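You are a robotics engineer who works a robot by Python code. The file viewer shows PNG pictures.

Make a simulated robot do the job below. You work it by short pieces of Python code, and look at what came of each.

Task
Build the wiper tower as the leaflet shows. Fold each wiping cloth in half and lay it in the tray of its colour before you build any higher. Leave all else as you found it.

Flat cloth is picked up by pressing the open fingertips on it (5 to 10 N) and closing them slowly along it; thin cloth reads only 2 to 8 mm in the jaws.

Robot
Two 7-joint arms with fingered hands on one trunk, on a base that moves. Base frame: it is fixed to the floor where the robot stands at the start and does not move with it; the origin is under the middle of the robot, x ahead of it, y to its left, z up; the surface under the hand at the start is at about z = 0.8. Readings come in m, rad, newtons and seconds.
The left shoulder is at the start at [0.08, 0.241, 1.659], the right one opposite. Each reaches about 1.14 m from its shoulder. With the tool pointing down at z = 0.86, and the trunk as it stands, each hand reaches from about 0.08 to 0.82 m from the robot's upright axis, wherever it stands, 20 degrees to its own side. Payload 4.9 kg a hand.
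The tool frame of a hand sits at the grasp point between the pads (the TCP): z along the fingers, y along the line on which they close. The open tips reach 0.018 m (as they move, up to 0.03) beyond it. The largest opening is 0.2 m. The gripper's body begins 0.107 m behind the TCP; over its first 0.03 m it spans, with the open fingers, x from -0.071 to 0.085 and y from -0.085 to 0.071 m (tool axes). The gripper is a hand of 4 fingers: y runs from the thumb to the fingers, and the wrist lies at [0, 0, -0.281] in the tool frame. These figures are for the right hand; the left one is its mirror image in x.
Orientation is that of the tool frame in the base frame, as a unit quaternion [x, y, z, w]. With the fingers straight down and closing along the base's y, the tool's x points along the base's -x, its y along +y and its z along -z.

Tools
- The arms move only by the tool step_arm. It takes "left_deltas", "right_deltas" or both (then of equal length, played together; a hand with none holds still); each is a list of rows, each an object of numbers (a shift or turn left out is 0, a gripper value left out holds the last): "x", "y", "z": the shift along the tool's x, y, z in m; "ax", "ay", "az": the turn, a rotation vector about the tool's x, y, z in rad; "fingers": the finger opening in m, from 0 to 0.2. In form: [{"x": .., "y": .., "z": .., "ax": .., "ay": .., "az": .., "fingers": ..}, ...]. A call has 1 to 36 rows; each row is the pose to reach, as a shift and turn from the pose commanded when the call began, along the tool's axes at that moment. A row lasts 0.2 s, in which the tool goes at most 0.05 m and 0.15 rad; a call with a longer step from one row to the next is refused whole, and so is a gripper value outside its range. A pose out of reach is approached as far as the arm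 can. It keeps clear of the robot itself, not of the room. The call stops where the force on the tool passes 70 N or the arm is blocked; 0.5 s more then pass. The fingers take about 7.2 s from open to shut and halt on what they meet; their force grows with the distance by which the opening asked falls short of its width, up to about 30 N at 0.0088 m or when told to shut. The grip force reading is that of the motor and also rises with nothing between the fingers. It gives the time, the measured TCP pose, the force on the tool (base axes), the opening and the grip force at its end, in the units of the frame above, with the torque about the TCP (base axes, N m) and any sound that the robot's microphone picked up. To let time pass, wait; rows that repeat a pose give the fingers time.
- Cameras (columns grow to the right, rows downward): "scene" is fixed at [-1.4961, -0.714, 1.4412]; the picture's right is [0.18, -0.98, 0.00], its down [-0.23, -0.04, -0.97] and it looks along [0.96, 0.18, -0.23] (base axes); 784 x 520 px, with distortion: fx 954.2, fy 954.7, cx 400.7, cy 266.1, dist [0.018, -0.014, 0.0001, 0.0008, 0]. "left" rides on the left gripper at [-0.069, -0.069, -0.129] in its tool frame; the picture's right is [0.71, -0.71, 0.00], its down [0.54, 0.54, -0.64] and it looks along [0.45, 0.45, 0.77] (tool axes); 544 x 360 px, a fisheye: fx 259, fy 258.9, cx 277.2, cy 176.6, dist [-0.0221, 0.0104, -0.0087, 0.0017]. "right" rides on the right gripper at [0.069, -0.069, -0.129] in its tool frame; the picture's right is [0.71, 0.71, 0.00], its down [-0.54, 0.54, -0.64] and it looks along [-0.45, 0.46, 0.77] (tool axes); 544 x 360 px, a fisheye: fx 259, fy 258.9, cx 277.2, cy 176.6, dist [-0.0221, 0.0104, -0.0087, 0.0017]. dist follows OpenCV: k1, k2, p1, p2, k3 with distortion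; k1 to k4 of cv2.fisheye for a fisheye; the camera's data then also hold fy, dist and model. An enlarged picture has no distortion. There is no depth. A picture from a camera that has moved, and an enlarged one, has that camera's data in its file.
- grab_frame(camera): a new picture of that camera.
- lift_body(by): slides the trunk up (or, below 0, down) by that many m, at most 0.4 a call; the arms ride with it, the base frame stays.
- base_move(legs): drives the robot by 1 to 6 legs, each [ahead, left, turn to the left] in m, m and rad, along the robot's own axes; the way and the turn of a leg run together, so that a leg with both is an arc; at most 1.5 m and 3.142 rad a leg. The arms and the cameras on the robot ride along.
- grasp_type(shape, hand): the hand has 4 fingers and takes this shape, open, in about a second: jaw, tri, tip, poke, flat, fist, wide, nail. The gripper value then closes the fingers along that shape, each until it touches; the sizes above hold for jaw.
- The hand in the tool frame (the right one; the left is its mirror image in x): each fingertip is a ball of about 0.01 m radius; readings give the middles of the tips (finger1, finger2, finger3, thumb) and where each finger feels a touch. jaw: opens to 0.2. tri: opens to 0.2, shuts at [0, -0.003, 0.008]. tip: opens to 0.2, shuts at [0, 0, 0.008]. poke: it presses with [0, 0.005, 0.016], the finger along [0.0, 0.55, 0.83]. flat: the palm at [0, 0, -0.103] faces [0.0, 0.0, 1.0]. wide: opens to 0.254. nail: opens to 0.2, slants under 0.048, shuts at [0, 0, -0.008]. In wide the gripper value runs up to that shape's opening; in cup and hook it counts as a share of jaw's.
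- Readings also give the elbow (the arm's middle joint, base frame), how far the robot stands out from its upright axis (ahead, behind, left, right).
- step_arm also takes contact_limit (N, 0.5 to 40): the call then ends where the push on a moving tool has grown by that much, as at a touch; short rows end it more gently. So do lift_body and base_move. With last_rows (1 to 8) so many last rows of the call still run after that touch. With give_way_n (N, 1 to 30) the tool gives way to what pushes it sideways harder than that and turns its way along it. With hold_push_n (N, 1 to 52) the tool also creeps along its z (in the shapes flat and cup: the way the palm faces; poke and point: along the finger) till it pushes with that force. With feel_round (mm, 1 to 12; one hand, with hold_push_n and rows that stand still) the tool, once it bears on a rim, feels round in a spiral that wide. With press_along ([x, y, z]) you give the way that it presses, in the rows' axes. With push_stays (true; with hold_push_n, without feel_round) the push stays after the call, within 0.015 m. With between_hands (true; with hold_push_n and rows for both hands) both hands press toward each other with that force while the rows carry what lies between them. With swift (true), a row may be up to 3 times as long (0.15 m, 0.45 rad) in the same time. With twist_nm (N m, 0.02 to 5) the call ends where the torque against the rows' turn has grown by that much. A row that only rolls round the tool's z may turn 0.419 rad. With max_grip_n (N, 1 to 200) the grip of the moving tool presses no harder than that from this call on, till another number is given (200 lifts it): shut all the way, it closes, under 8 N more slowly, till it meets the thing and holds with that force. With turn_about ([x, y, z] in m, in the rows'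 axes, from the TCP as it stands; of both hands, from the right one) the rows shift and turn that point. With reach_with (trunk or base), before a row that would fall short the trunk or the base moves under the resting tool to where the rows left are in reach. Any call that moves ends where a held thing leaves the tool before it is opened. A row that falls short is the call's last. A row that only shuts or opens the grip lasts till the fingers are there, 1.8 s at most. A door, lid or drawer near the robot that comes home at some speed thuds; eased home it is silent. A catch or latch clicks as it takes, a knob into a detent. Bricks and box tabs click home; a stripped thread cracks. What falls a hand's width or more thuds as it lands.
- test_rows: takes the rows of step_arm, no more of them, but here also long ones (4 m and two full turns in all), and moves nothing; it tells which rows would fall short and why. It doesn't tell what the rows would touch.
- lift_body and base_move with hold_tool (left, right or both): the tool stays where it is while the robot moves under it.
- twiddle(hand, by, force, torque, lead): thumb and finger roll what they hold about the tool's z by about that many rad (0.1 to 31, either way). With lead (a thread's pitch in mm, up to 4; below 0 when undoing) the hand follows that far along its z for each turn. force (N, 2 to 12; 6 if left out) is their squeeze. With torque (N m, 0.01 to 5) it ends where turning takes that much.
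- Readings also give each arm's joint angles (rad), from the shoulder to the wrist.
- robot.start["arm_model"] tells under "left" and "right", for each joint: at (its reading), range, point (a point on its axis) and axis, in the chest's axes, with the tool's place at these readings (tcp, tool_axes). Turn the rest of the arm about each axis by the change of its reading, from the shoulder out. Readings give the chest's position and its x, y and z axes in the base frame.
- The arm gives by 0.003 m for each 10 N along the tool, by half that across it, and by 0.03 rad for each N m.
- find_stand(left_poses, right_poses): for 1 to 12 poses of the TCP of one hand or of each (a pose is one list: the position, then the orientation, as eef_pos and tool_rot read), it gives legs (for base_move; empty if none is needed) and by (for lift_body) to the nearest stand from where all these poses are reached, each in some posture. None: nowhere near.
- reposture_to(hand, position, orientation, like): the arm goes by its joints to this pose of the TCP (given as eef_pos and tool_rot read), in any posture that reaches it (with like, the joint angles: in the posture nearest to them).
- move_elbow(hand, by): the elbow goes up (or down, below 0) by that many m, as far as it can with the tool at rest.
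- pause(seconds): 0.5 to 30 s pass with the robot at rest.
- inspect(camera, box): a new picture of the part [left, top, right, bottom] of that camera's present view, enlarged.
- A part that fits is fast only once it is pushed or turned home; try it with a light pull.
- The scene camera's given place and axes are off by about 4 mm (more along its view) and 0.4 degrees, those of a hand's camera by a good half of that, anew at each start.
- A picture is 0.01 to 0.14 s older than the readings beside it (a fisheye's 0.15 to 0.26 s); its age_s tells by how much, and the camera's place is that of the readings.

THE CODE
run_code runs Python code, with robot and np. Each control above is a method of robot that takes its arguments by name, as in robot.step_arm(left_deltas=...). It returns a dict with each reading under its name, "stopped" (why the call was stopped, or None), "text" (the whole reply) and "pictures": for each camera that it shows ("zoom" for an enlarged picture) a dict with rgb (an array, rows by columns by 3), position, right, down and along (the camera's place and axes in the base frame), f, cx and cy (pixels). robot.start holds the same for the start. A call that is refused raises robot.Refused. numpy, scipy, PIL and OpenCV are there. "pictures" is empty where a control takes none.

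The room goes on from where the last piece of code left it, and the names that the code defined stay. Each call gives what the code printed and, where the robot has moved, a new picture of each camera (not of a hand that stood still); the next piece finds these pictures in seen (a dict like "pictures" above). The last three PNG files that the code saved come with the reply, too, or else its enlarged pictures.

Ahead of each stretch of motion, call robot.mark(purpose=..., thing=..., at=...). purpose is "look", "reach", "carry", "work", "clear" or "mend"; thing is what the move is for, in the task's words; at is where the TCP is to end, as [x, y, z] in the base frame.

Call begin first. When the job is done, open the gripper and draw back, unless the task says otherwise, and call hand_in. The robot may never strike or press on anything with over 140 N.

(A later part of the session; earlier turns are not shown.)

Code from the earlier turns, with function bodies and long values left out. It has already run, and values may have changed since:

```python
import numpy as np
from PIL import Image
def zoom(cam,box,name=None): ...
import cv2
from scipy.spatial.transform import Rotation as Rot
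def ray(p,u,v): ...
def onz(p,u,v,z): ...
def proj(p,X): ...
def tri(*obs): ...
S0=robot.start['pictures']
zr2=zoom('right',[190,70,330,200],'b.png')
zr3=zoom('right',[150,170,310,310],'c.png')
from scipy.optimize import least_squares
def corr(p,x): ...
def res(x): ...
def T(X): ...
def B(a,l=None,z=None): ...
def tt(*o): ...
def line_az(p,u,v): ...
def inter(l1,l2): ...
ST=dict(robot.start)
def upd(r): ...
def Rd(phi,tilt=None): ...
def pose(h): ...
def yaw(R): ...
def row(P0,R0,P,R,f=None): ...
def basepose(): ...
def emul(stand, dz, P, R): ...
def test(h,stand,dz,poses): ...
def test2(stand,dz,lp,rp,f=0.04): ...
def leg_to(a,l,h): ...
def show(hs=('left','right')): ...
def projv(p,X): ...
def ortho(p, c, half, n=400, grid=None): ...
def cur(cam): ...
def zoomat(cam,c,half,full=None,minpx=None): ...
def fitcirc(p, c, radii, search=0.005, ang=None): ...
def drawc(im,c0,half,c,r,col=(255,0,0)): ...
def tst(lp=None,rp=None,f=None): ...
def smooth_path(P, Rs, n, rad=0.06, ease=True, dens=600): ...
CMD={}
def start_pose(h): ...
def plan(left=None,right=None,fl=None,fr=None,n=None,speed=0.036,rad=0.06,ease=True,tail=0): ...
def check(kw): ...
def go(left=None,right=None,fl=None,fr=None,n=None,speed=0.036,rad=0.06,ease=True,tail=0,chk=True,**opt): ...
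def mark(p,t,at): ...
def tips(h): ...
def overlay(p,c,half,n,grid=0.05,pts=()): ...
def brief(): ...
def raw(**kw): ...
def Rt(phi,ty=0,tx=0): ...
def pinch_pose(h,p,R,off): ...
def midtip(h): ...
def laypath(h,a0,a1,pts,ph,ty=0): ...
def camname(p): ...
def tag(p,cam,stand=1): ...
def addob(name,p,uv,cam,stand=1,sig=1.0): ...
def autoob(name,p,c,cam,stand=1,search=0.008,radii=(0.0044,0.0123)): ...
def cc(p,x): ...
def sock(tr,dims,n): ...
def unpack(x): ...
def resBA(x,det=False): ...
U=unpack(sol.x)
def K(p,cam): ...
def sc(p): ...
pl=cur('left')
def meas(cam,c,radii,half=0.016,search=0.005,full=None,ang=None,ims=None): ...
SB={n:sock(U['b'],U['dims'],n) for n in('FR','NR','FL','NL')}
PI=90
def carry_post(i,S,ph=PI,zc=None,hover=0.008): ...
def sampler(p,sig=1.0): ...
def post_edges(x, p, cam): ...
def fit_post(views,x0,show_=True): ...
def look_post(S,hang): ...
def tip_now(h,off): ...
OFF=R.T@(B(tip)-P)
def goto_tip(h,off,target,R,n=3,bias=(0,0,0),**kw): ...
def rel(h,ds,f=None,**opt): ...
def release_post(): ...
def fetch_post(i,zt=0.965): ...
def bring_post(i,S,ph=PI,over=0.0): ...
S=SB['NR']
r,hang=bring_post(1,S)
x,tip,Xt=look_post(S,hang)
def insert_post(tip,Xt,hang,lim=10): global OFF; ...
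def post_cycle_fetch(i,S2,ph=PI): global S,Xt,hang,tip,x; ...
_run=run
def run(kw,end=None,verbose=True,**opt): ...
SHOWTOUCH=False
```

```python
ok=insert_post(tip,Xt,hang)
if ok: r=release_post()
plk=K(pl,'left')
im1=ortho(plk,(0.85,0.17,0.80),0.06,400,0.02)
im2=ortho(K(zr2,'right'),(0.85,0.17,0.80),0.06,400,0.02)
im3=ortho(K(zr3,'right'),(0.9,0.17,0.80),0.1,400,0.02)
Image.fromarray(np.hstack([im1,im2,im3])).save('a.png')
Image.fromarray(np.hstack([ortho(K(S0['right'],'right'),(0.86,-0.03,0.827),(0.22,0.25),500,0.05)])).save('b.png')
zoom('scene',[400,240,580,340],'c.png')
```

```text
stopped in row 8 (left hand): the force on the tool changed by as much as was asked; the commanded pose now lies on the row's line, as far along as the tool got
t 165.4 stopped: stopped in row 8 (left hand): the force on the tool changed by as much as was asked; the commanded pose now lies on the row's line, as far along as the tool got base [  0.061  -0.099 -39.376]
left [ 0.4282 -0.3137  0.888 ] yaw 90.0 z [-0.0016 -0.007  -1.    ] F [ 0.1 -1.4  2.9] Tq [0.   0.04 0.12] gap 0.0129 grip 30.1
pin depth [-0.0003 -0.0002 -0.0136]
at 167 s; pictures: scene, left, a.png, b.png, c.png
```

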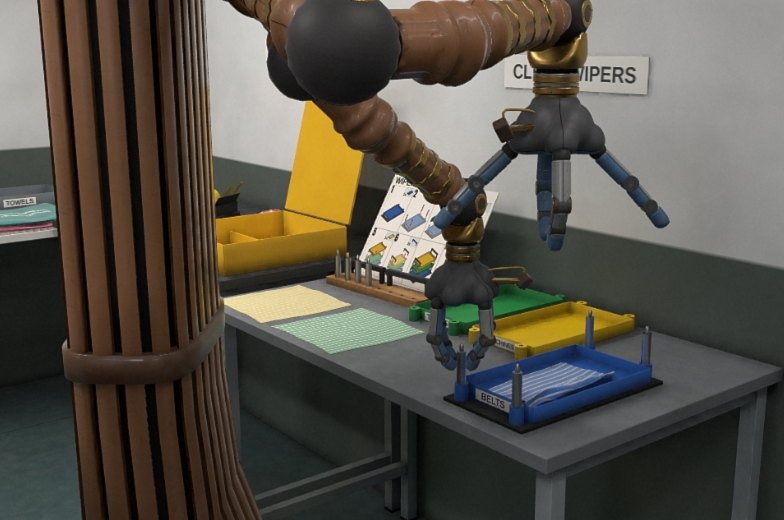

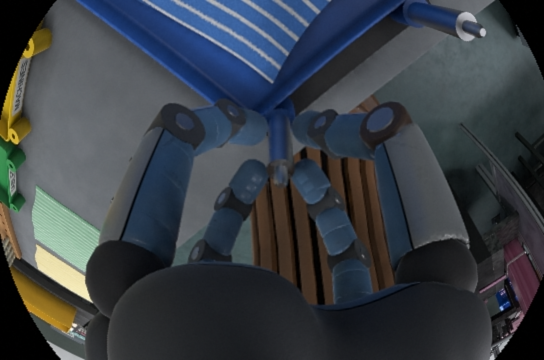

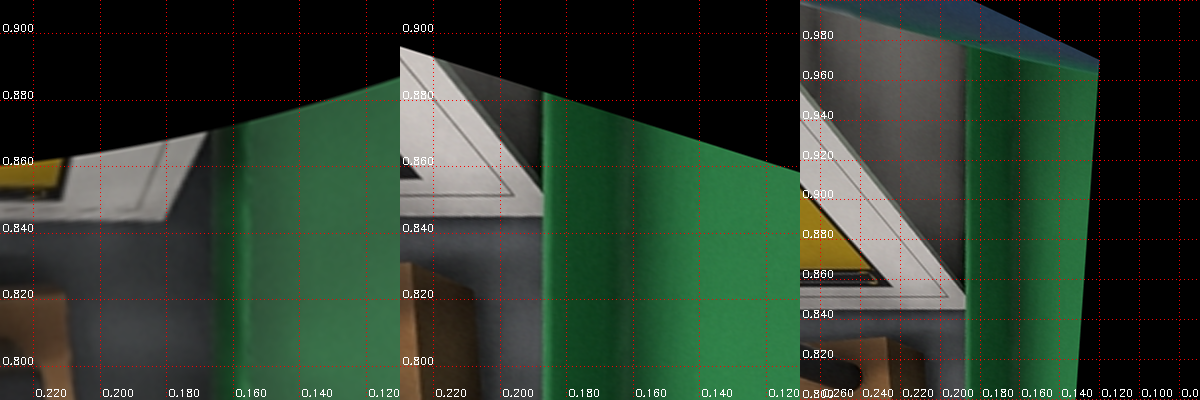

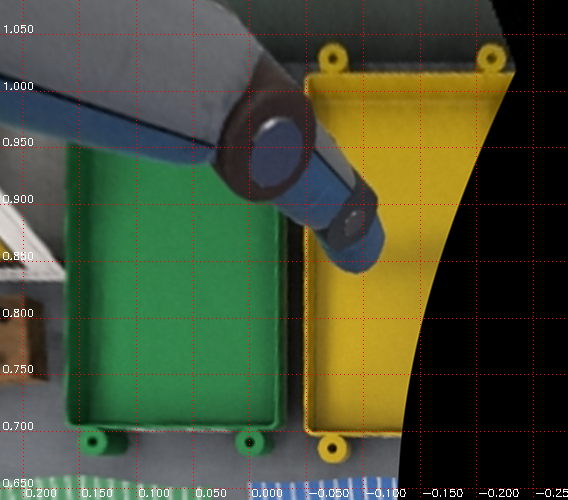

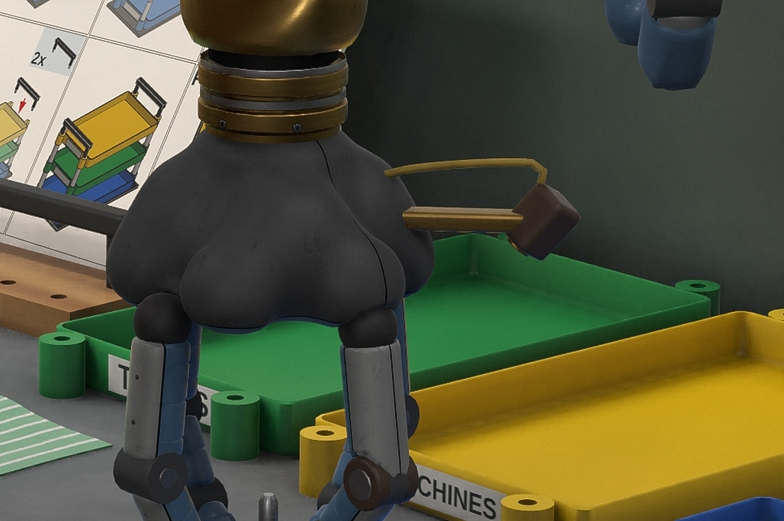

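```python
G=np.array([0.862,0.0712]); PG=103
P,R=start_pose('left'); p=T(P)
mark('reach','green tray',(*G,0.825))
r=go(left=[((p[0],p[1],0.965),R),((G[0]-0.04,G[1]-0.035,0.965),Rd(PG-1)),((*G,0.90),Rd(PG))],fl=lambda i,n:0.032 if i<3 else 0.198,rad=0.04)
r=upd(robot.grasp_type(shape='tip',hand='left')); show(['left']); print(ST['left_fingertips'])
pl=cur('left'); ims=[]
for n in('NL','NR','FL','FR'):
    c=sock(U['g'],U['dims'],n); print(n,projv(K(pl,'left'),B(c)))
Image.fromarray(overlay(K(pl,'left'),(0.862,0.07,0.827),0.2,600,0.05,tips('left'))).save('a.png')
```

```text
t 172.5 stopped: None base [  0.061  -0.099 -39.376]
left [0.8629 0.0704 0.9006] yaw 102.8 z [-0.0001  0.0089 -1.    ] F [-0.5  0.9 -0.8] Tq [-0.36 -0.22  0.1 ] gap 0.1978 grip 0.1
t 173.4 stopped: None base [  0.061  -0.099 -39.376]
left [0.8628 0.0705 0.9007] yaw 102.8 z [-0.0001  0.0089 -1.    ] F [-0.5  1.  -0.8] Tq [-0.39 -0.22  0.1 ] gap 0.1993 grip 0.1
[[-0.1442, -0.0004, -0.0111], [0.0002, 0.1108, 0.0079], [0.1448, 0.0003, -0.0119], [0.0002, -0.1105, 0.0077]]
NL [304.1589 240.5971]
NR [404.0268 200.5529]
FL [103.4714  13.5279]
FR [236.772  -98.6268]
at 173 s; pictures: scene, left, a.png
```

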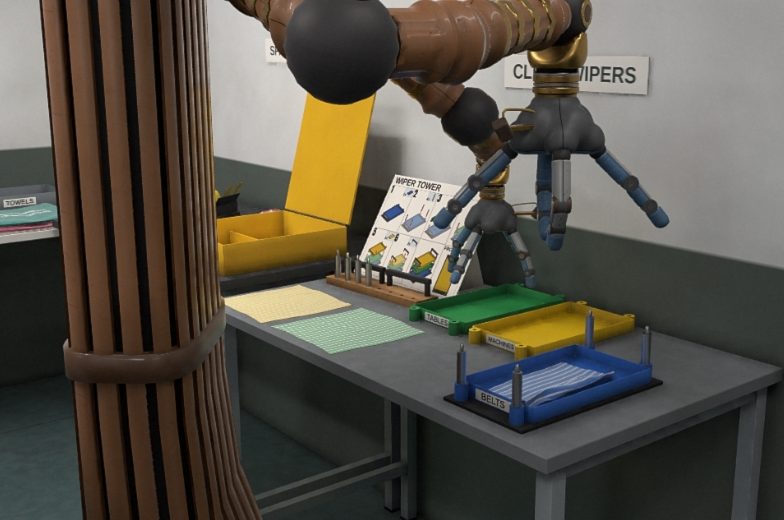

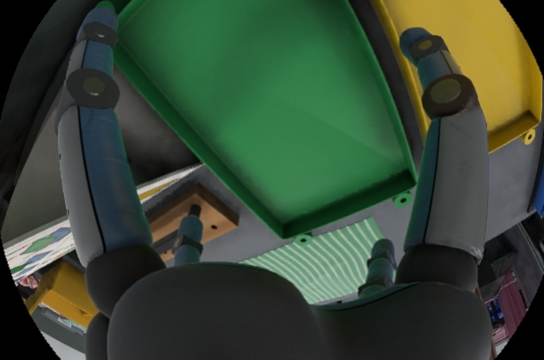

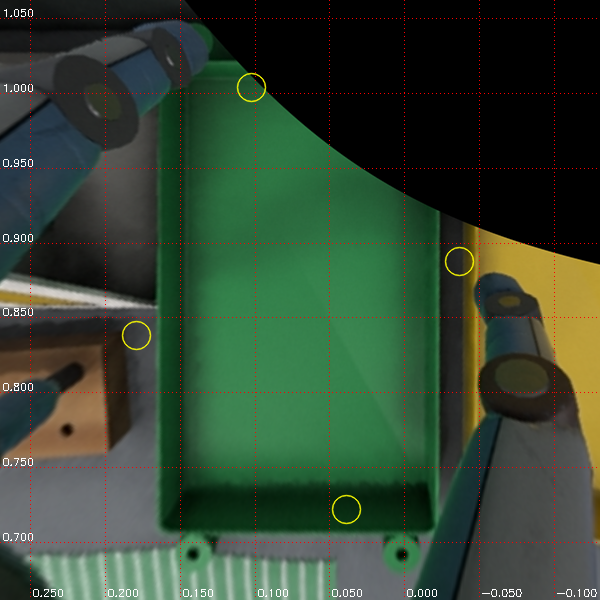

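```python
SHOWTOUCH=True
r=rel('left',[(-0.001,0,-0.02),(-0.001,0,-0.038),(-0.001,0,-0.044)])
r=rel('left',[(0,0,-z) for z in (0.006,0.012,0.018,0.024,0.031)],contact_limit=6)
if r['stopped'] is None:
    mark('work','green tray',(*G,0.825))
    r=run(dict(left_deltas=[dict(fingers=0.168)]*3),dict(left=CMD['left']))
print(ST['left_fingertips'])
zoom('scene',[400,215,580,340],'c.png')
```

```text
t 174.5 stopped: None base [  0.061  -0.099 -39.376]
left [0.8613 0.0706 0.8567] yaw 102.8 z [-0.0018  0.008  -1.    ] F [0.8 0.  1.8] Tq [-0.01  0.03  0.14] gap 0.1993 grip 0.1
t 176.2 stopped: None base [  0.061  -0.099 -39.376]
left [0.8609 0.0711 0.8256] yaw 102.8 z [-0.0018  0.008  -1.    ] F [-0.1 -0.2  0.8] Tq [-0.06 -0.19  0.14] gap 0.1993 grip 0.1
left_touch: [-, [0.002, 0.0979, 0.0055], -, [-0.0005, -0.0966, 0.0028]]
t 177.8 stopped: None base [  0.061  -0.099 -39.376]
left [0.8612 0.071  0.8258] yaw 102.7 z [ 0.0009  0.0072 -1.    ] F [-1.7  0.8  0.5] Tq [ 0.13 -0.14 -0.08] gap 0.1906 grip 30.6
[[-0.1257, 0.0, 0.0023], [0.0, 0.104, 0.0083], [0.1234, -0.0004, 0.0023], [0.0, -0.1039, 0.01]]
at 178 s; pictures: scene, left, c.png
```

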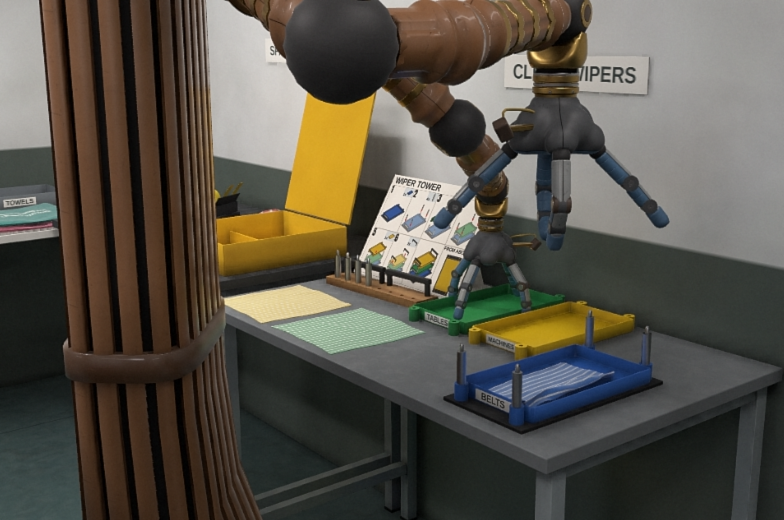

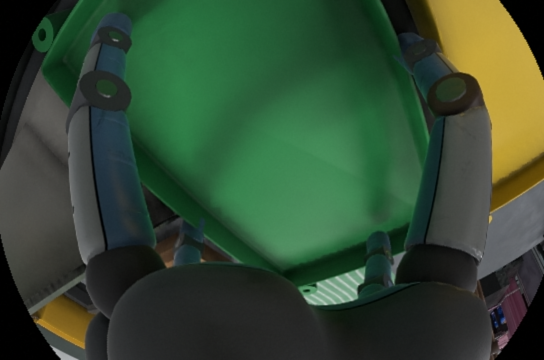

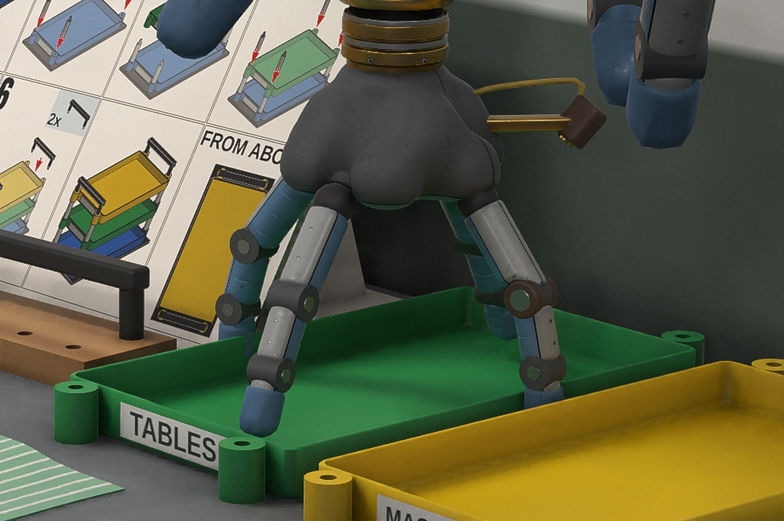

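```python
P,R=pose('left'); PG0=(P.copy(),R.copy())
mark('carry','green tray',(0.6017,-0.384,0.92))
r=rel('left',[(-0.001,0,0.004),(-0.003,-0.001,0.012),(-0.006,-0.002,0.024),(-0.01,-0.003,0.038),(-0.013,-0.004,0.048)])
print(ST['left_fingertips'])
zoom('scene',[400,205,580,330],'c.png')
```

```text
left_touch: [-, [0.0022, 0.0975, 0.0052], -, [-0.001, -0.0986, 0.0019]]
t 179.2 stopped: None base [  0.061  -0.099 -39.376]
left [0.8486 0.0667 0.8738] yaw 102.8 z [-0.0001  0.0089 -1.    ] F [-0.4  0.5 -2.4] Tq [-0.2  -0.09  0.21] gap 0.1904 grip 30.3
[[-0.1168, -0.0003, 0.0054], [0.0, 0.104, 0.0083], [0.1167, -0.0002, 0.0062], [0.0, -0.1039, 0.01]]
at 179 s; pictures: scene, left, c.png
```

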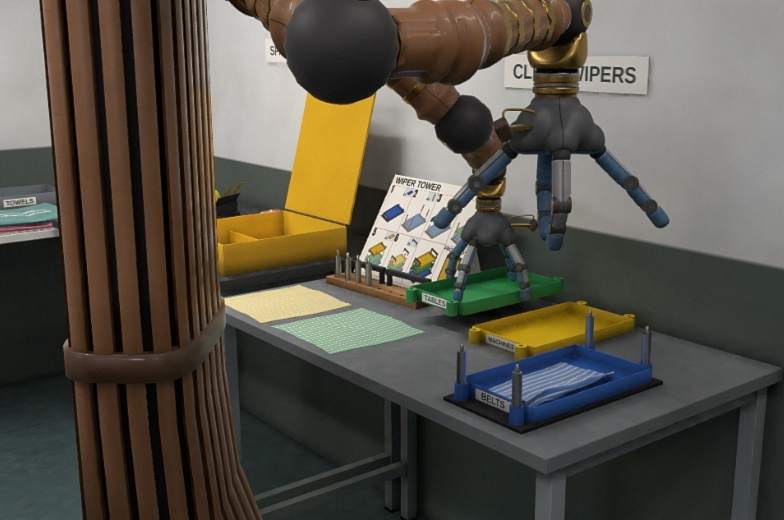

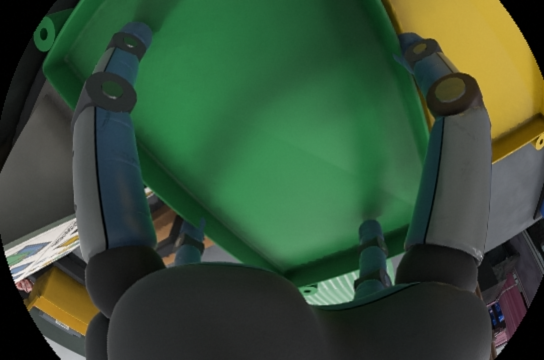

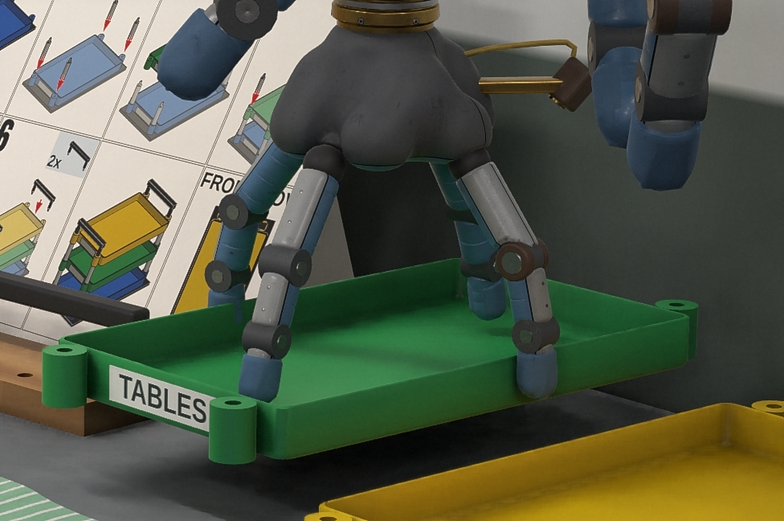

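```python
SHOWTOUCH=False
TB=np.array([0.6017,-0.3836])
r=go(left=[((0.82,0.03,0.955),Rd(PG)),((0.66,-0.28,0.968),Rd(PG)),((TB[0]-0.0008,TB[1],0.964),Rd(PG)),((TB[0]-0.0008,TB[1],0.9425),Rd(PG))],speed=0.026,rad=0.05)
print(ST['left_fingertips'])
zA=zoom('scene',[440,315,545,405],'a.png'); zB=zoom('scene',[565,285,670,370],'b.png')
```

```text
t 185.3 stopped: None base [  0.061  -0.099 -39.376]
left [ 0.6009 -0.3841  0.9413] yaw 102.9 z [-0.0009  0.0063 -1.    ] F [-0.5  0.6 -1.7] Tq [-0.09 -0.19  0.13] gap 0.1904 grip 30.3
[[-0.1168, -0.0003, 0.0054], [0.0, 0.104, 0.0083], [0.1167, -0.0002, 0.0062], [0.0, -0.1039, 0.01]]
at 185 s; pictures: scene, left, a.png, b.png
```

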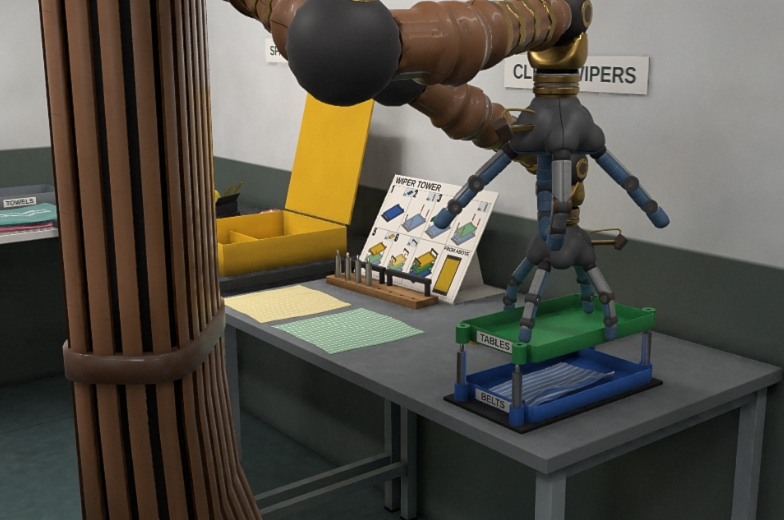

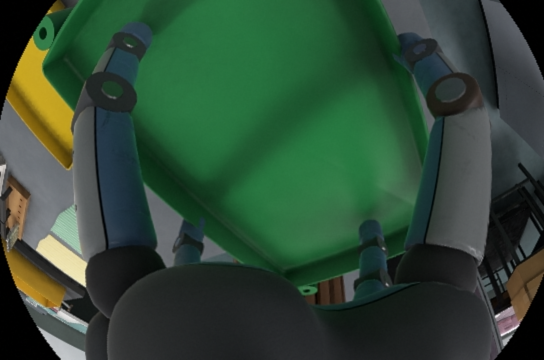

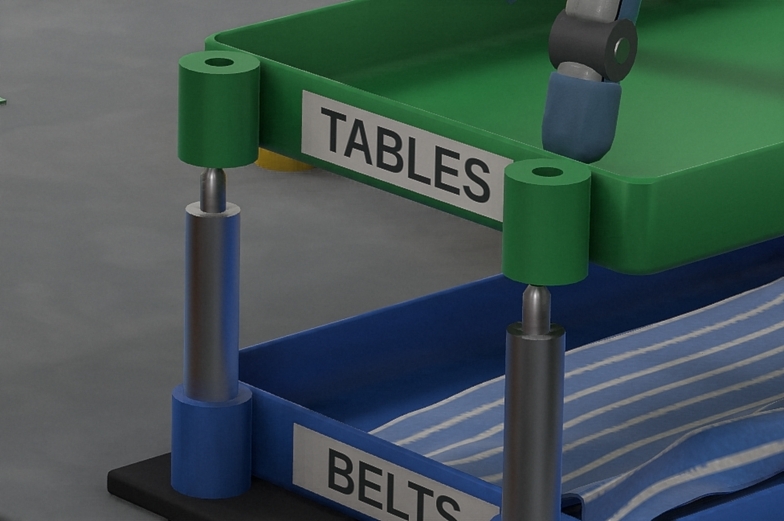

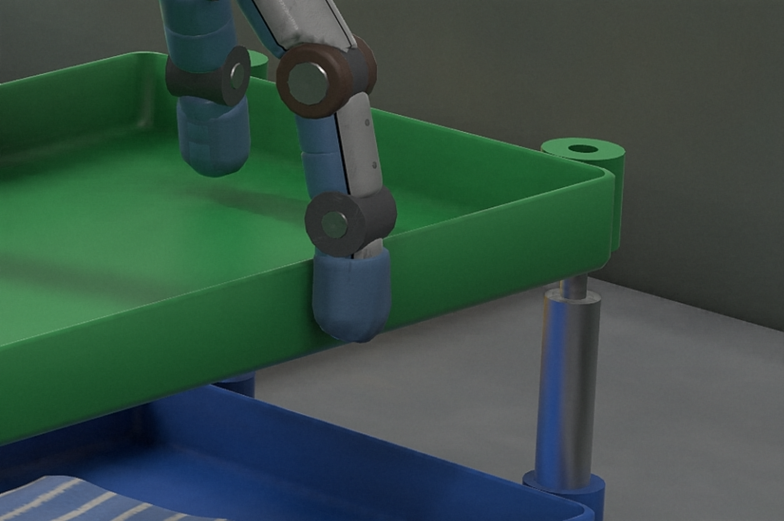

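```python
def tray_sock(q,n):
    v=np.array([0.172*(1 if n[0]=='F' else -1),0.07*(1 if n[1]=='L' else -1),0]); return q[:3]+Rot.from_rotvec(q[3:]).apply(v)
def fit_tray(q0,use,minscore=9.5,search=0.006):
    obs=[];ims=[];full={c:cur(c) for c in set(c for c,n in use)}
    for cam,n in use:
        c=tray_sock(q0,n)
        try:
            X,s,z=meas(cam,c,[0.0044,0.0123],half=0.02,search=search*(1.8 if cam=='scene' else 1),full=full[cam],ims=ims)
        except Exception as e: print(cam,n,'fail',e); continue
        cv2.putText(ims[-1],cam+n+' %.1f'%s,(3,14),0,0.5,(255,255,255),1)
        if s>minscore: obs.append((cam,n,np.array(K(z,cam)['position']),B(X)))
    def res(q):
        r=[]
        for cam,n,o,X in obs:
            d=(X-o)/np.linalg.norm(X-o); Y=B(tray_sock(q,n))-o; r+=list((Y-d*(Y@d))/dict(scene=0.0003,left=0.0006,right=0.001)[cam])
        return np.r_[r,(q-q0)/np.array([.01,.01,.01,.03,.03,.03])]
    s=least_squares(res,q0); q=s.x; print('resid',np.round(np.linalg.norm(s.fun[:-6].reshape(-1,3),axis=1),1),[(c,n) for c,n,_,_ in obs])
    while len(ims)%4: ims.append(np.zeros_like(ims[0]))
    Image.fromarray(np.vstack([np.hstack(ims[i:i+4]) for i in range(0,len(ims),4)])).save('a.png')
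    print('tray',q[:3],'rot deg',np.degrees(q[3:]).round(2)); return q
q0=np.array([0.6017,-0.384,0.827+0.9413-0.8258,0,0,0])
q=fit_tray(q0,[('scene','NL'),('scene','NR'),('scene','FR'),('left','FL'),('right','NL'),('right','NR'),('right','FL'),('right','FR')])
for n in SB: print(n,tray_sock(q,n)-[0,0,0.028]-(SB[n]+[0,0,0.0738]))
for n,(p,u,v) in dict(NL=(zA,213,208),NR=(zA,536,329),FR=(zB,573,297)).items():
    print(n,projv(sc(p),B(SB[n]+[0,0,0.06])),(u,v))
```

```text
resid [0.3 0.1 0.4 0.2 0.3 0.7 1.4] [('scene', 'NL'), ('scene', 'NR'), ('scene', 'FR'), ('left', 'FL'), ('right', 'NL'), ('right', 'NR'), ('right', 'FR')]
tray [ 0.6018 -0.3846  0.9423] rot deg [-0.18  0.26  0.3 ]
FR [0.0005 0.0003 0.0052]
NR [ 0.0005 -0.0019  0.0068]
FL [-0.0004  0.0003  0.0048]
NL [-0.0003 -0.0018  0.0064]
NL [213.8215 209.9339] (213, 208)
NR [536.7675 330.4422] (536, 329)
FR [573.7812 295.6475] (573, 297)
at 185 s; pictures: a.png
```

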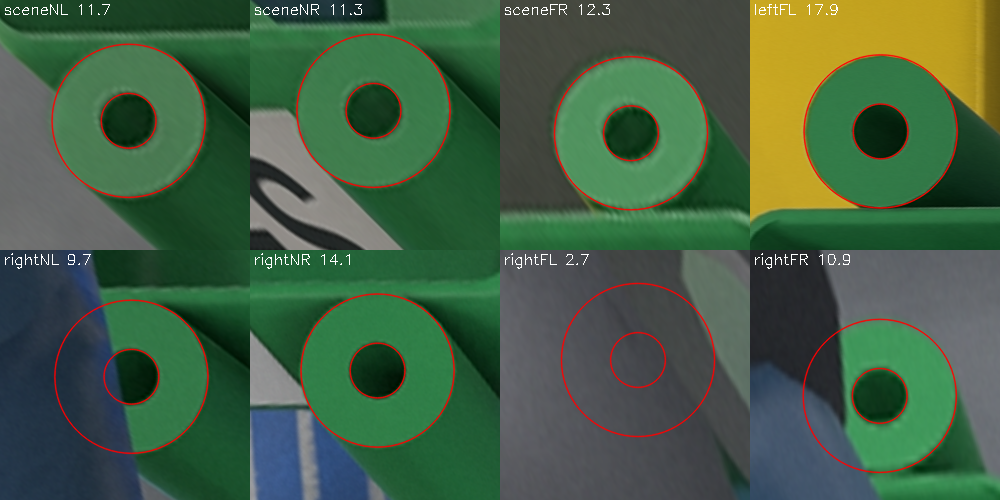

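```python
def tray_corr(q,ctr,yaw_t,dz,n=3,gain=1.0,rot=(1,1,1)):
    P0,R0=start_pose('left'); Pm,Rm=pose('left')
    w=(np.array([0,0,yaw_t])-q[3:])*np.array(rot)*gain; Q=Rot.from_rotvec(B(w)).as_matrix()
    cb=B(q[:3]+Rot.from_rotvec(q[3:]).apply([0,0,-0.028])); tgt=B(ctr[0],ctr[1],T(cb)[2]+dz)
    P1=P0+(tgt+Q@(Pm-cb)-Pm); R1=Q@R0
    return go(left=[(T(P1),R1)],n=n)
r=tray_corr(q,(0.6017,-0.3838),-0.001,-0.003)
q=fit_tray(q+[0,0.0008,-0.003,0,0,-0.005],[('scene','NL'),('scene','NR'),('scene','FR'),('left','FL'),('right','NR'),('right','FR')],search=0.004)
for n in SB: print(n,tray_sock(q,n)+Rot.from_rotvec(q[3:]).apply([0,0,-0.028])-(SB[n]+[0,0,0.0738]))
```

```text
t 186.4 stopped: None base [  0.061  -0.099 -39.376]
left [ 0.6006 -0.3828  0.9384] yaw 102.5 z [ 0.0044  0.0134 -0.9999] F [-0.3  0.4 -1.7] Tq [-0.08 -0.17  0.13] gap 0.1904 grip 29.3
resid [0.2 0.2 0.4 0.2 0.8 1.4] [('scene', 'NL'), ('scene', 'NR'), ('scene', 'FR'), ('left', 'FL'), ('right', 'NR'), ('right', 'FR')]
tray [ 0.6016 -0.3834  0.9395] rot deg [ 0.26 -0.01 -0.24]
FR [-0.0003  0.      0.0027]
NR [-0.0003  0.0011  0.0026]
FL [0.0001 0.0001 0.0033]
NL [0.0002 0.0012 0.0033]
at 186 s; pictures: scene, a.png
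```

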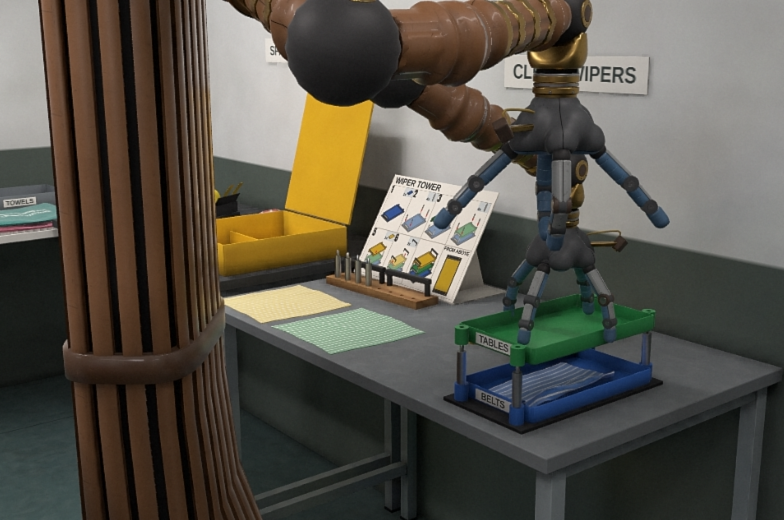

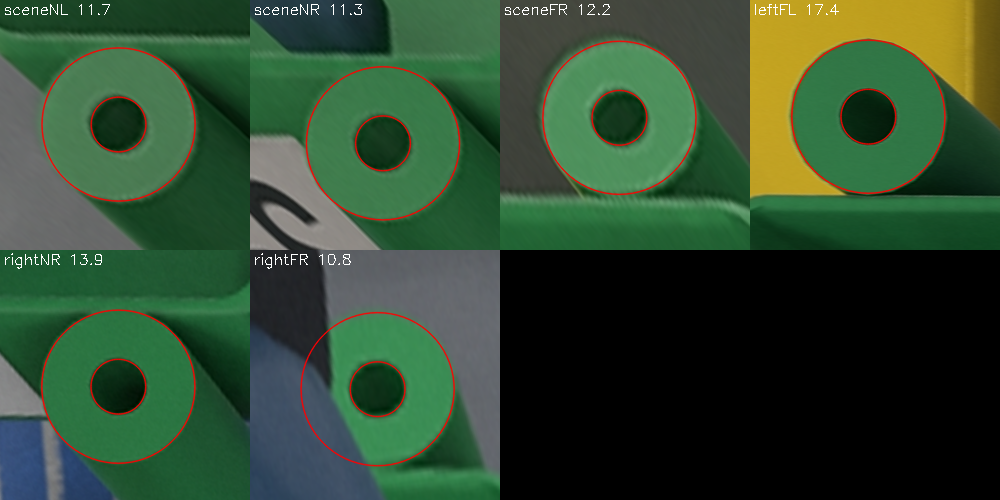

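```python
mark('work','green tray',(0.6008,-0.3835,0.921))
z0=T(pose('left')[0])[2]
r=rel('left',[(0,-0.0005,-z) for z in (0.002,0.005,0.008,0.011,0.014,0.017,0.020)],contact_limit=10)
print('went down',z0-T(pose('left')[0])[2])
zA=zoom('scene',[440,315,545,405],'a.png'); zB=zoom('scene',[565,285,670,370],'b.png')
```

```text
stopped in row 7 (left hand): the force on the tool changed by as much as was asked; the commanded pose now lies on the row's line, as far along as the tool got
t 188.6 stopped: stopped in row 7 (left hand): the force on the tool changed by as much as was asked; the commanded pose now lies on the row's line, as far along as the tool got base [  0.061  -0.099 -39.376]
left [ 0.601  -0.3834  0.924 ] yaw 102.4 z [ 0.0071  0.0081 -0.9999] F [-1.7 -0.   0.3] Tq [-0.1  -0.28  0.16] gap 0.1904 grip 30.3
went down 0.014399999999999968
at 189 s; pictures: scene, left, a.png, b.png
```

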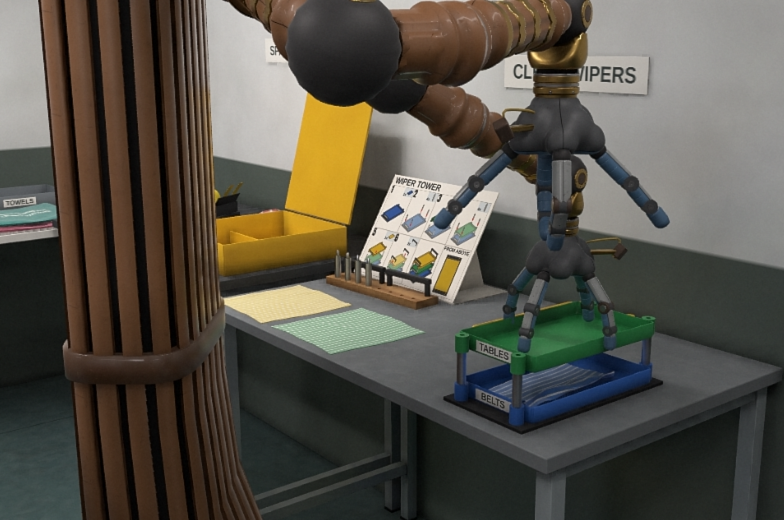

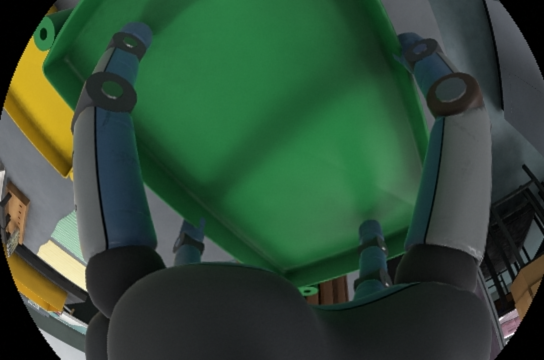

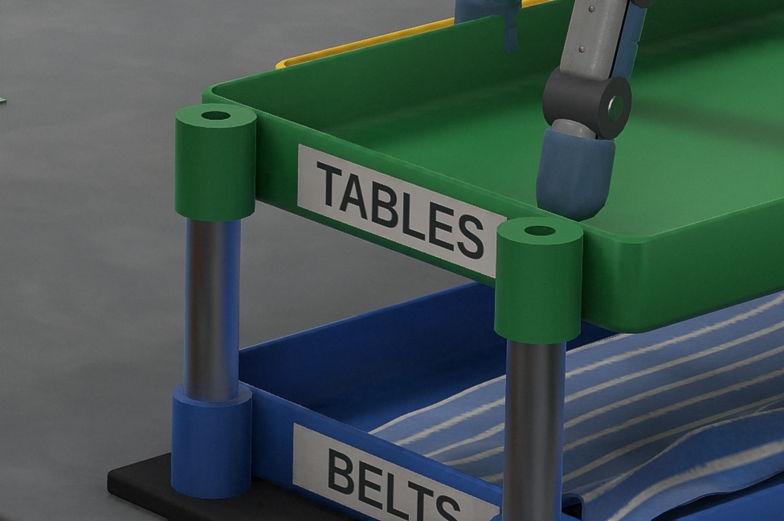

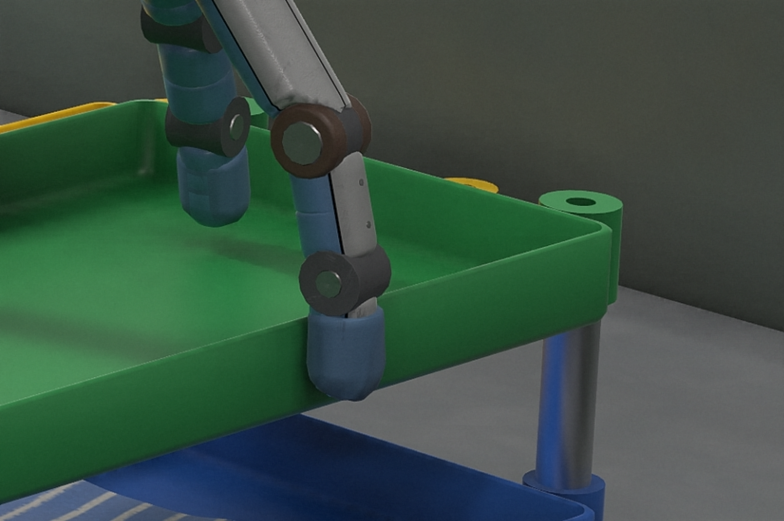

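```python
q=fit_tray(np.array([0.6017,-0.3838,0.924,0,0,0]),[('scene','NL'),('scene','NR'),('scene','FR'),('left','FL'),('right','NR'),('right','FR')],search=0.004)
for n in SB: print(n,tray_sock(q,n)-SB[n])
for n,c in dict(NL=SB['NL'],NR=SB['NR']).items():
    print(n,[projv(sc(zA),B(c+[0,0,h])+0.0125*np.array([-0.98,-0.18,0])).round(1) for h in(-0.028,0,0.06,0.088)])
```

```text
resid [0.3 0.2 0.4 0.3 0.9 1.2] [('scene', 'NL'), ('scene', 'NR'), ('scene', 'FR'), ('left', 'FL'), ('right', 'NR'), ('right', 'FR')]
tray [ 0.6022 -0.3836  0.925 ] rot deg [-0.01  0.02 -0.13]
FR [ 0.0004 -0.      0.0902]
NR [0.0005 0.0004 0.0903]
FL [0.0006 0.0001 0.0902]
NL [0.0006 0.0005 0.0903]
NL [array([212.9, 492.6]), array([213.9, 407.5]), array([216.2, 222.9]), array([217.3, 135.8])]
NR [array([534.1, 631.3]), array([536.5, 541.1]), array([541.8, 345.2]), array([544.3, 252.7])]
at 189 s; pictures: a.png
```

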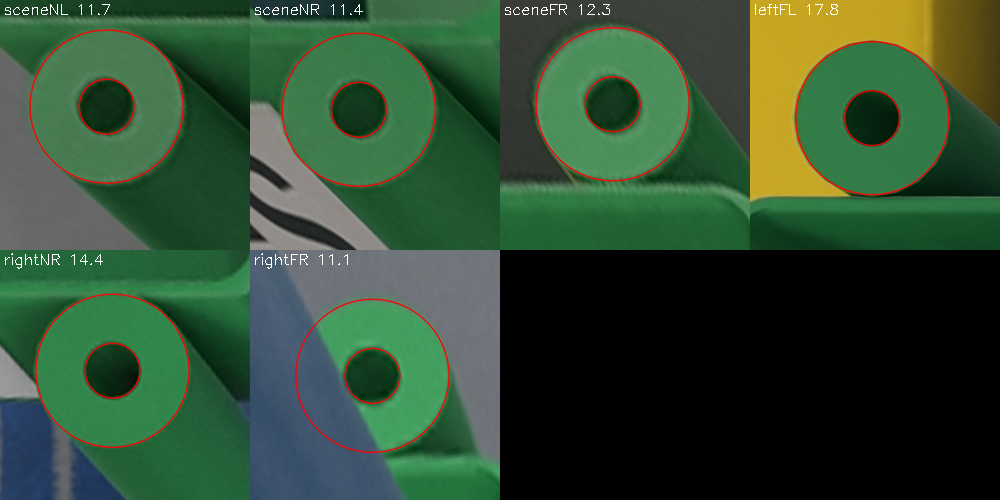

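```python
SG={n:tray_sock(q,n) for n in SB}
P0,R0=start_pose('left'); p=T(P0)
mark('clear','green tray',p+[0,0,0.08])
r=run(dict(left_deltas=[dict(fingers=0.2)]*2),dict(left=(P0,R0)))
r=go(left=[(p+[0,0,0.045],R0),(p+[0.005,0.03,0.085],Rd(95))],n=6)
mark('reach','green wiping cloth',(0.632,0.172,0.82))
lg=leg_to(0.06,0.18,-39.4); print(lg)
r=upd(robot.base_move(legs=[lg])); CMD.clear(); show()
```

```text
t 190.1 stopped: None base [  0.061  -0.099 -39.376]
left [ 0.601  -0.3834  0.9233] yaw 102.4 z [ 0.0062  0.0099 -0.9999] F [-0.9 -0.1  0.6] Tq [-0.12 -0.25  0.15] gap 0.2001 grip 0.1
t 191.7 stopped: None base [  0.061  -0.099 -39.376]
left [ 0.6055 -0.3538  1.0084] yaw 95.4 z [ 0.  0. -1.] F [-0.5  0.5 -0.6] Tq [-0.21 -0.2   0.  ] gap 0.2001 grip 0.0
[-0.17781188517577595, 0.21494629521495356, -0.0004203082396170288]
t 194.3 stopped: None base [  0.062   0.182 -39.605]
left [ 0.6069 -0.0732  1.0085] yaw 94.8 z [-0.0063 -0.0005 -1.    ] F [ 0.2 -1.6  0.5] Tq [ 0.13 -0.07  0.06] gap 0.2001 grip 0.1
right [ 0.2723 -0.3798  1.191 ] yaw 52.2 z [-0.0019 -0.0021 -1.    ] F [-0.   1.6 -0.8] Tq [-0.27 -0.17 -0.04] gap 0.046 grip 0.0
at 194 s; pictures: scene, right, left
```

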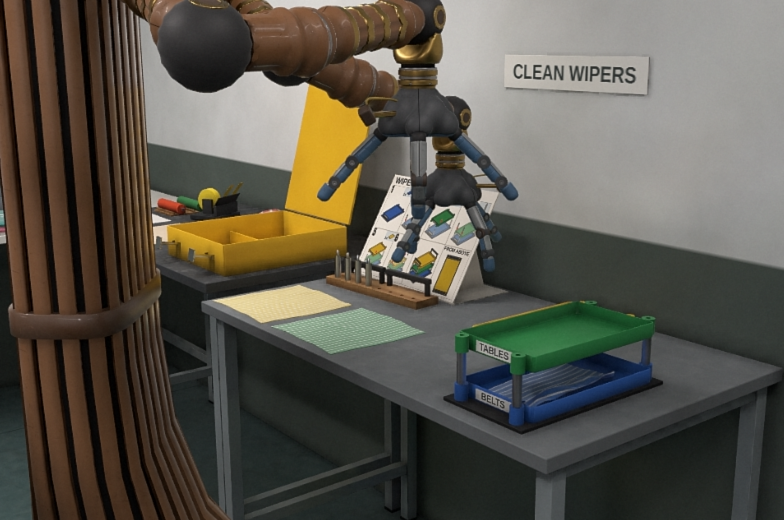

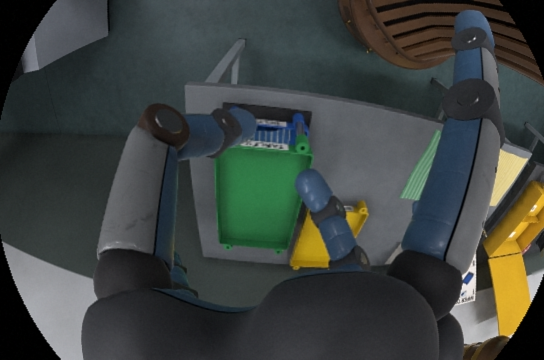

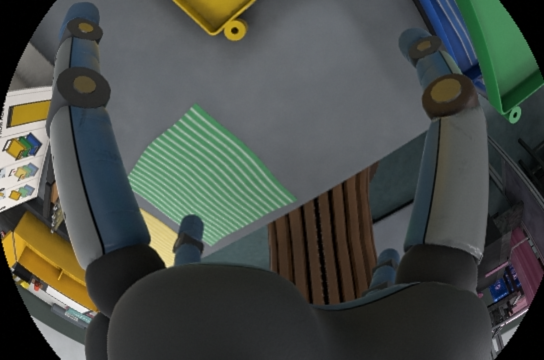

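```python
PH=77
r=go(left=[((0.632,0.10,0.97),Rd(PH+2)),((0.633,0.173,0.92),Rd(PH)),((0.633,0.173,0.845),Rd(PH))],right=[((0.38,-0.12,1.06),Rd(68)),((0.425,0.15,0.92),Rt(PH,-6)),((0.432,0.180,0.89),Rt(PH,-8)),((0.432,0.180,0.845),Rt(PH,-8))],fl=0.058,fr=0.058,n=28)
zl_=zoom('left',[150,0,430,270]); zr_=zoom('right',[130,10,430,280])
Image.fromarray(np.hstack([overlay(K(zl_,'left'),(0.6,0.175,0.80),0.14,540,0.05,tips('left')),overlay(K(zr_,'right'),(0.46,0.175,0.80),0.14,540,0.05,tips('right'))])).save('a.png')
```

```text
NOT RUN: right hand would fall short: row 15 (row 15: the arm would meet the other arm; short by 0.02 m and 0.017 rad; another posture of the arm reaches the last pose; with reach_with the robot looks for a place from which the rows are in reach)
at 194 s; pictures: scene, a.png
```

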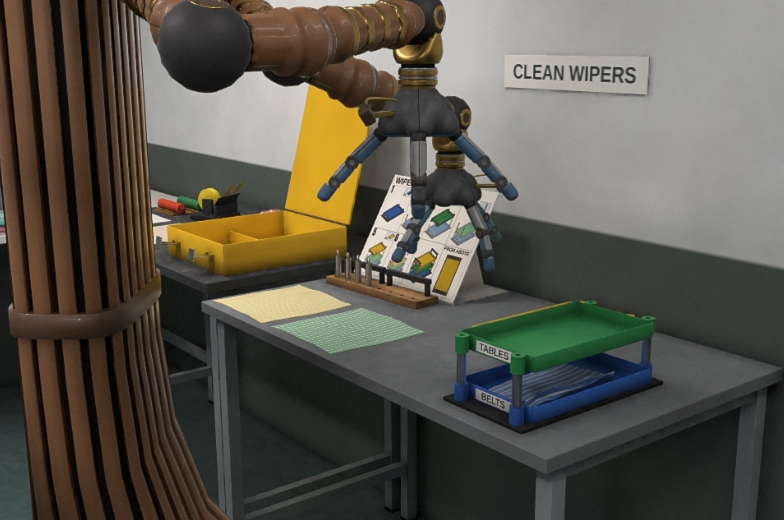

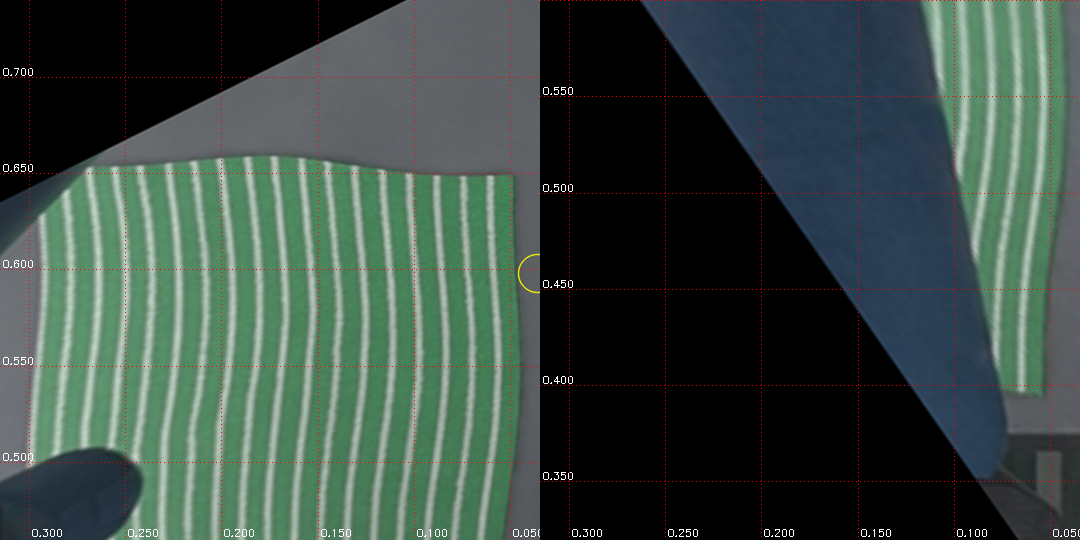

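```python
def go_try(opts,**kw):
    for o in opts:
        k,e=plan(**o); c=check(k)
        if 'every row is in reach' in c and 'short' not in c: print('option',opts.index(o)); return run(k,e,**kw)
        print('x',c[:200])
    return None
opts=[]
for ra,rl,rz in[(0.36,-0.12,1.03),(0.33,-0.15,1.0),(0.38,-0.18,0.98)]:
    opts.append(dict(left=[((0.645,0.173,0.95),Rd(PH)),((0.636,0.171,0.845),Rd(PH))],right=[((ra,rl,rz),Rt(68,-3)),((0.415,0.09,0.89),Rt(PH,-8)),((0.432,0.180,0.87),Rt(PH,-8)),((0.432,0.180,0.845),Rt(PH,-8))],fl=0.058,fr=0.058,n=28))
r=go_try(opts)
zl_=zoom('left',[150,0,430,270]); zr_=zoom('right',[130,10,430,280])
Image.fromarray(np.hstack([overlay(K(zl_,'left'),(0.6,0.175,0.80),0.14,540,0.05,tips('left')),overlay(K(zr_,'right'),(0.46,0.175,0.80),0.14,540,0.05,tips('right'))])).save('a.png')
```

```text
option 0
t 201.7 stopped: None base [  0.062   0.181 -39.605]
left [0.6356 0.1701 0.8442] yaw 77.3 z [-0.0019 -0.0005 -1.    ] F [-0.1  0.3  0.3] Tq [-0.01 -0.11  0.02] gap 0.0583 grip 0.1
right [0.4335 0.1803 0.8441] yaw 76.9 z [ 0.134  -0.0345 -0.9904] F [1.4 0.3 0.8] Tq [-0.11  0.34  0.13] gap 0.0581 grip 0.1
at 202 s; pictures: scene, right, left, a.png
```

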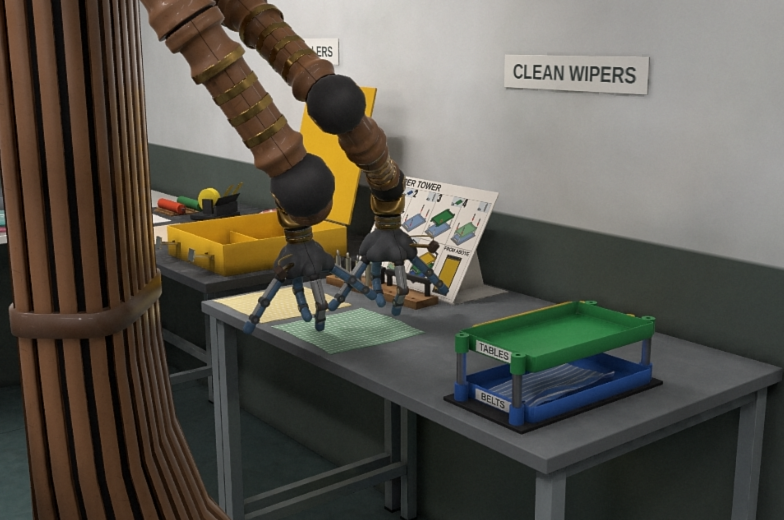

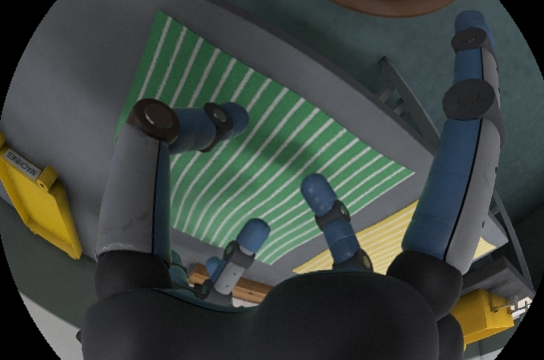

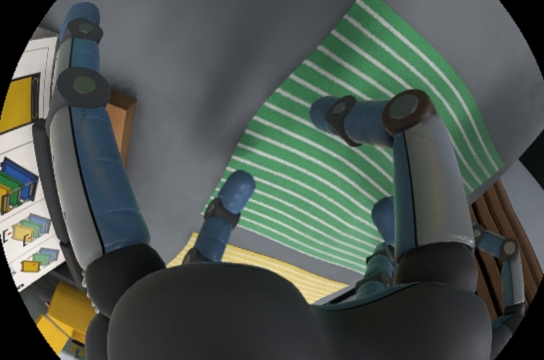

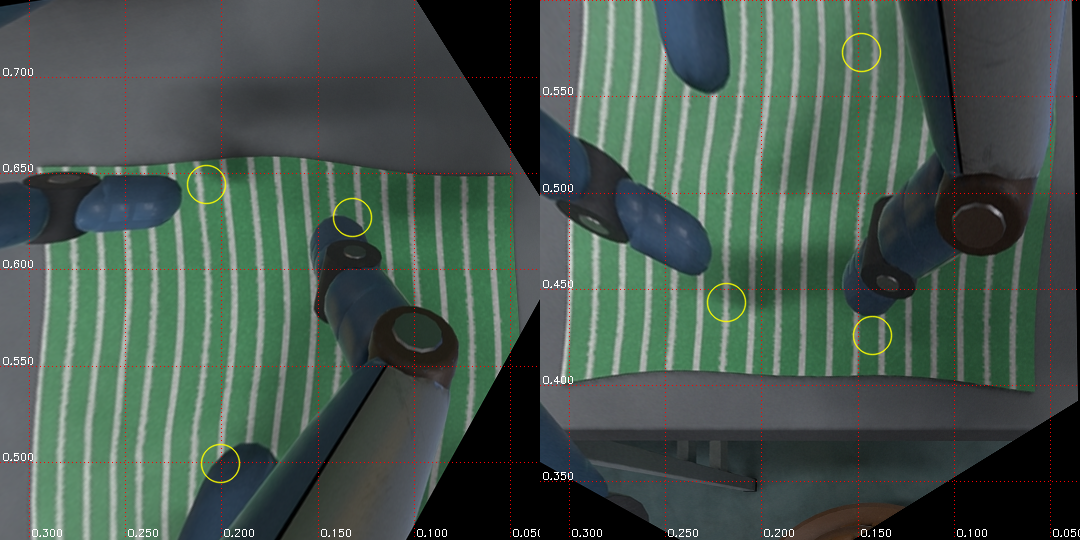

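```python
r=go(left=[((0.634,0.171,0.822),Rd(PH))],right=[((0.429,0.177,0.822),Rt(PH,-8))],n=4,verbose=False)
mark('work','green wiping cloth',(0.634,0.171,0.818))
rows=[dict(fingers=0.058)]*4
r=raw(left_deltas=rows,right_deltas=rows,hold_push_n=6)
rows=[dict(fingers=0.0)]*3
r=raw(left_deltas=rows,right_deltas=rows,hold_push_n=6,max_grip_n=6)
def pinchpics(box=[260,290,440,370]):
    a=zoom('right',[200,90,380,240]); b=zoom('left',[190,70,370,220])
    Image.fromarray(np.hstack([a['rgb'],b['rgb']])).save('a.png'); zoom('scene',box,'b.png')
pinchpics()
```

```text
t 204.3 None ['right_touch: [-, [0.006, 0.0372, 0.0189], -, [0.0058, -0.0405, 0.0184]]']
   l z 0.8199 Fz 6.1 gap 0.0585 grip 0.1 [0.0, 0.0387, 0.0083] [0.0, -0.0393, 0.0085] spare -0.1457
   r z 0.8197 Fz 7.4 gap 0.0587 grip 0.1 [-0.0001, 0.0388, 0.008] [0.0001, -0.0387, 0.0082] spare 0.1458
t 205.9 stopped in row 1 (left hand): the held thing left the tool; the commanded pose is now the measured one []
   l z 0.8201 Fz 3.8 gap 0.0287 grip 0.0 [0.0002, 0.0259, 0.008] [-0.0003, -0.0234, 0.0075] spare -0.1451
   r z 0.8210 Fz -1.1 gap 0.0192 grip 0.1 [0.0001, 0.0215, 0.008] [0.0, -0.0183, 0.008] spare 0.1458
at 207 s; pictures: scene, right, left, a.png, b.png
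```

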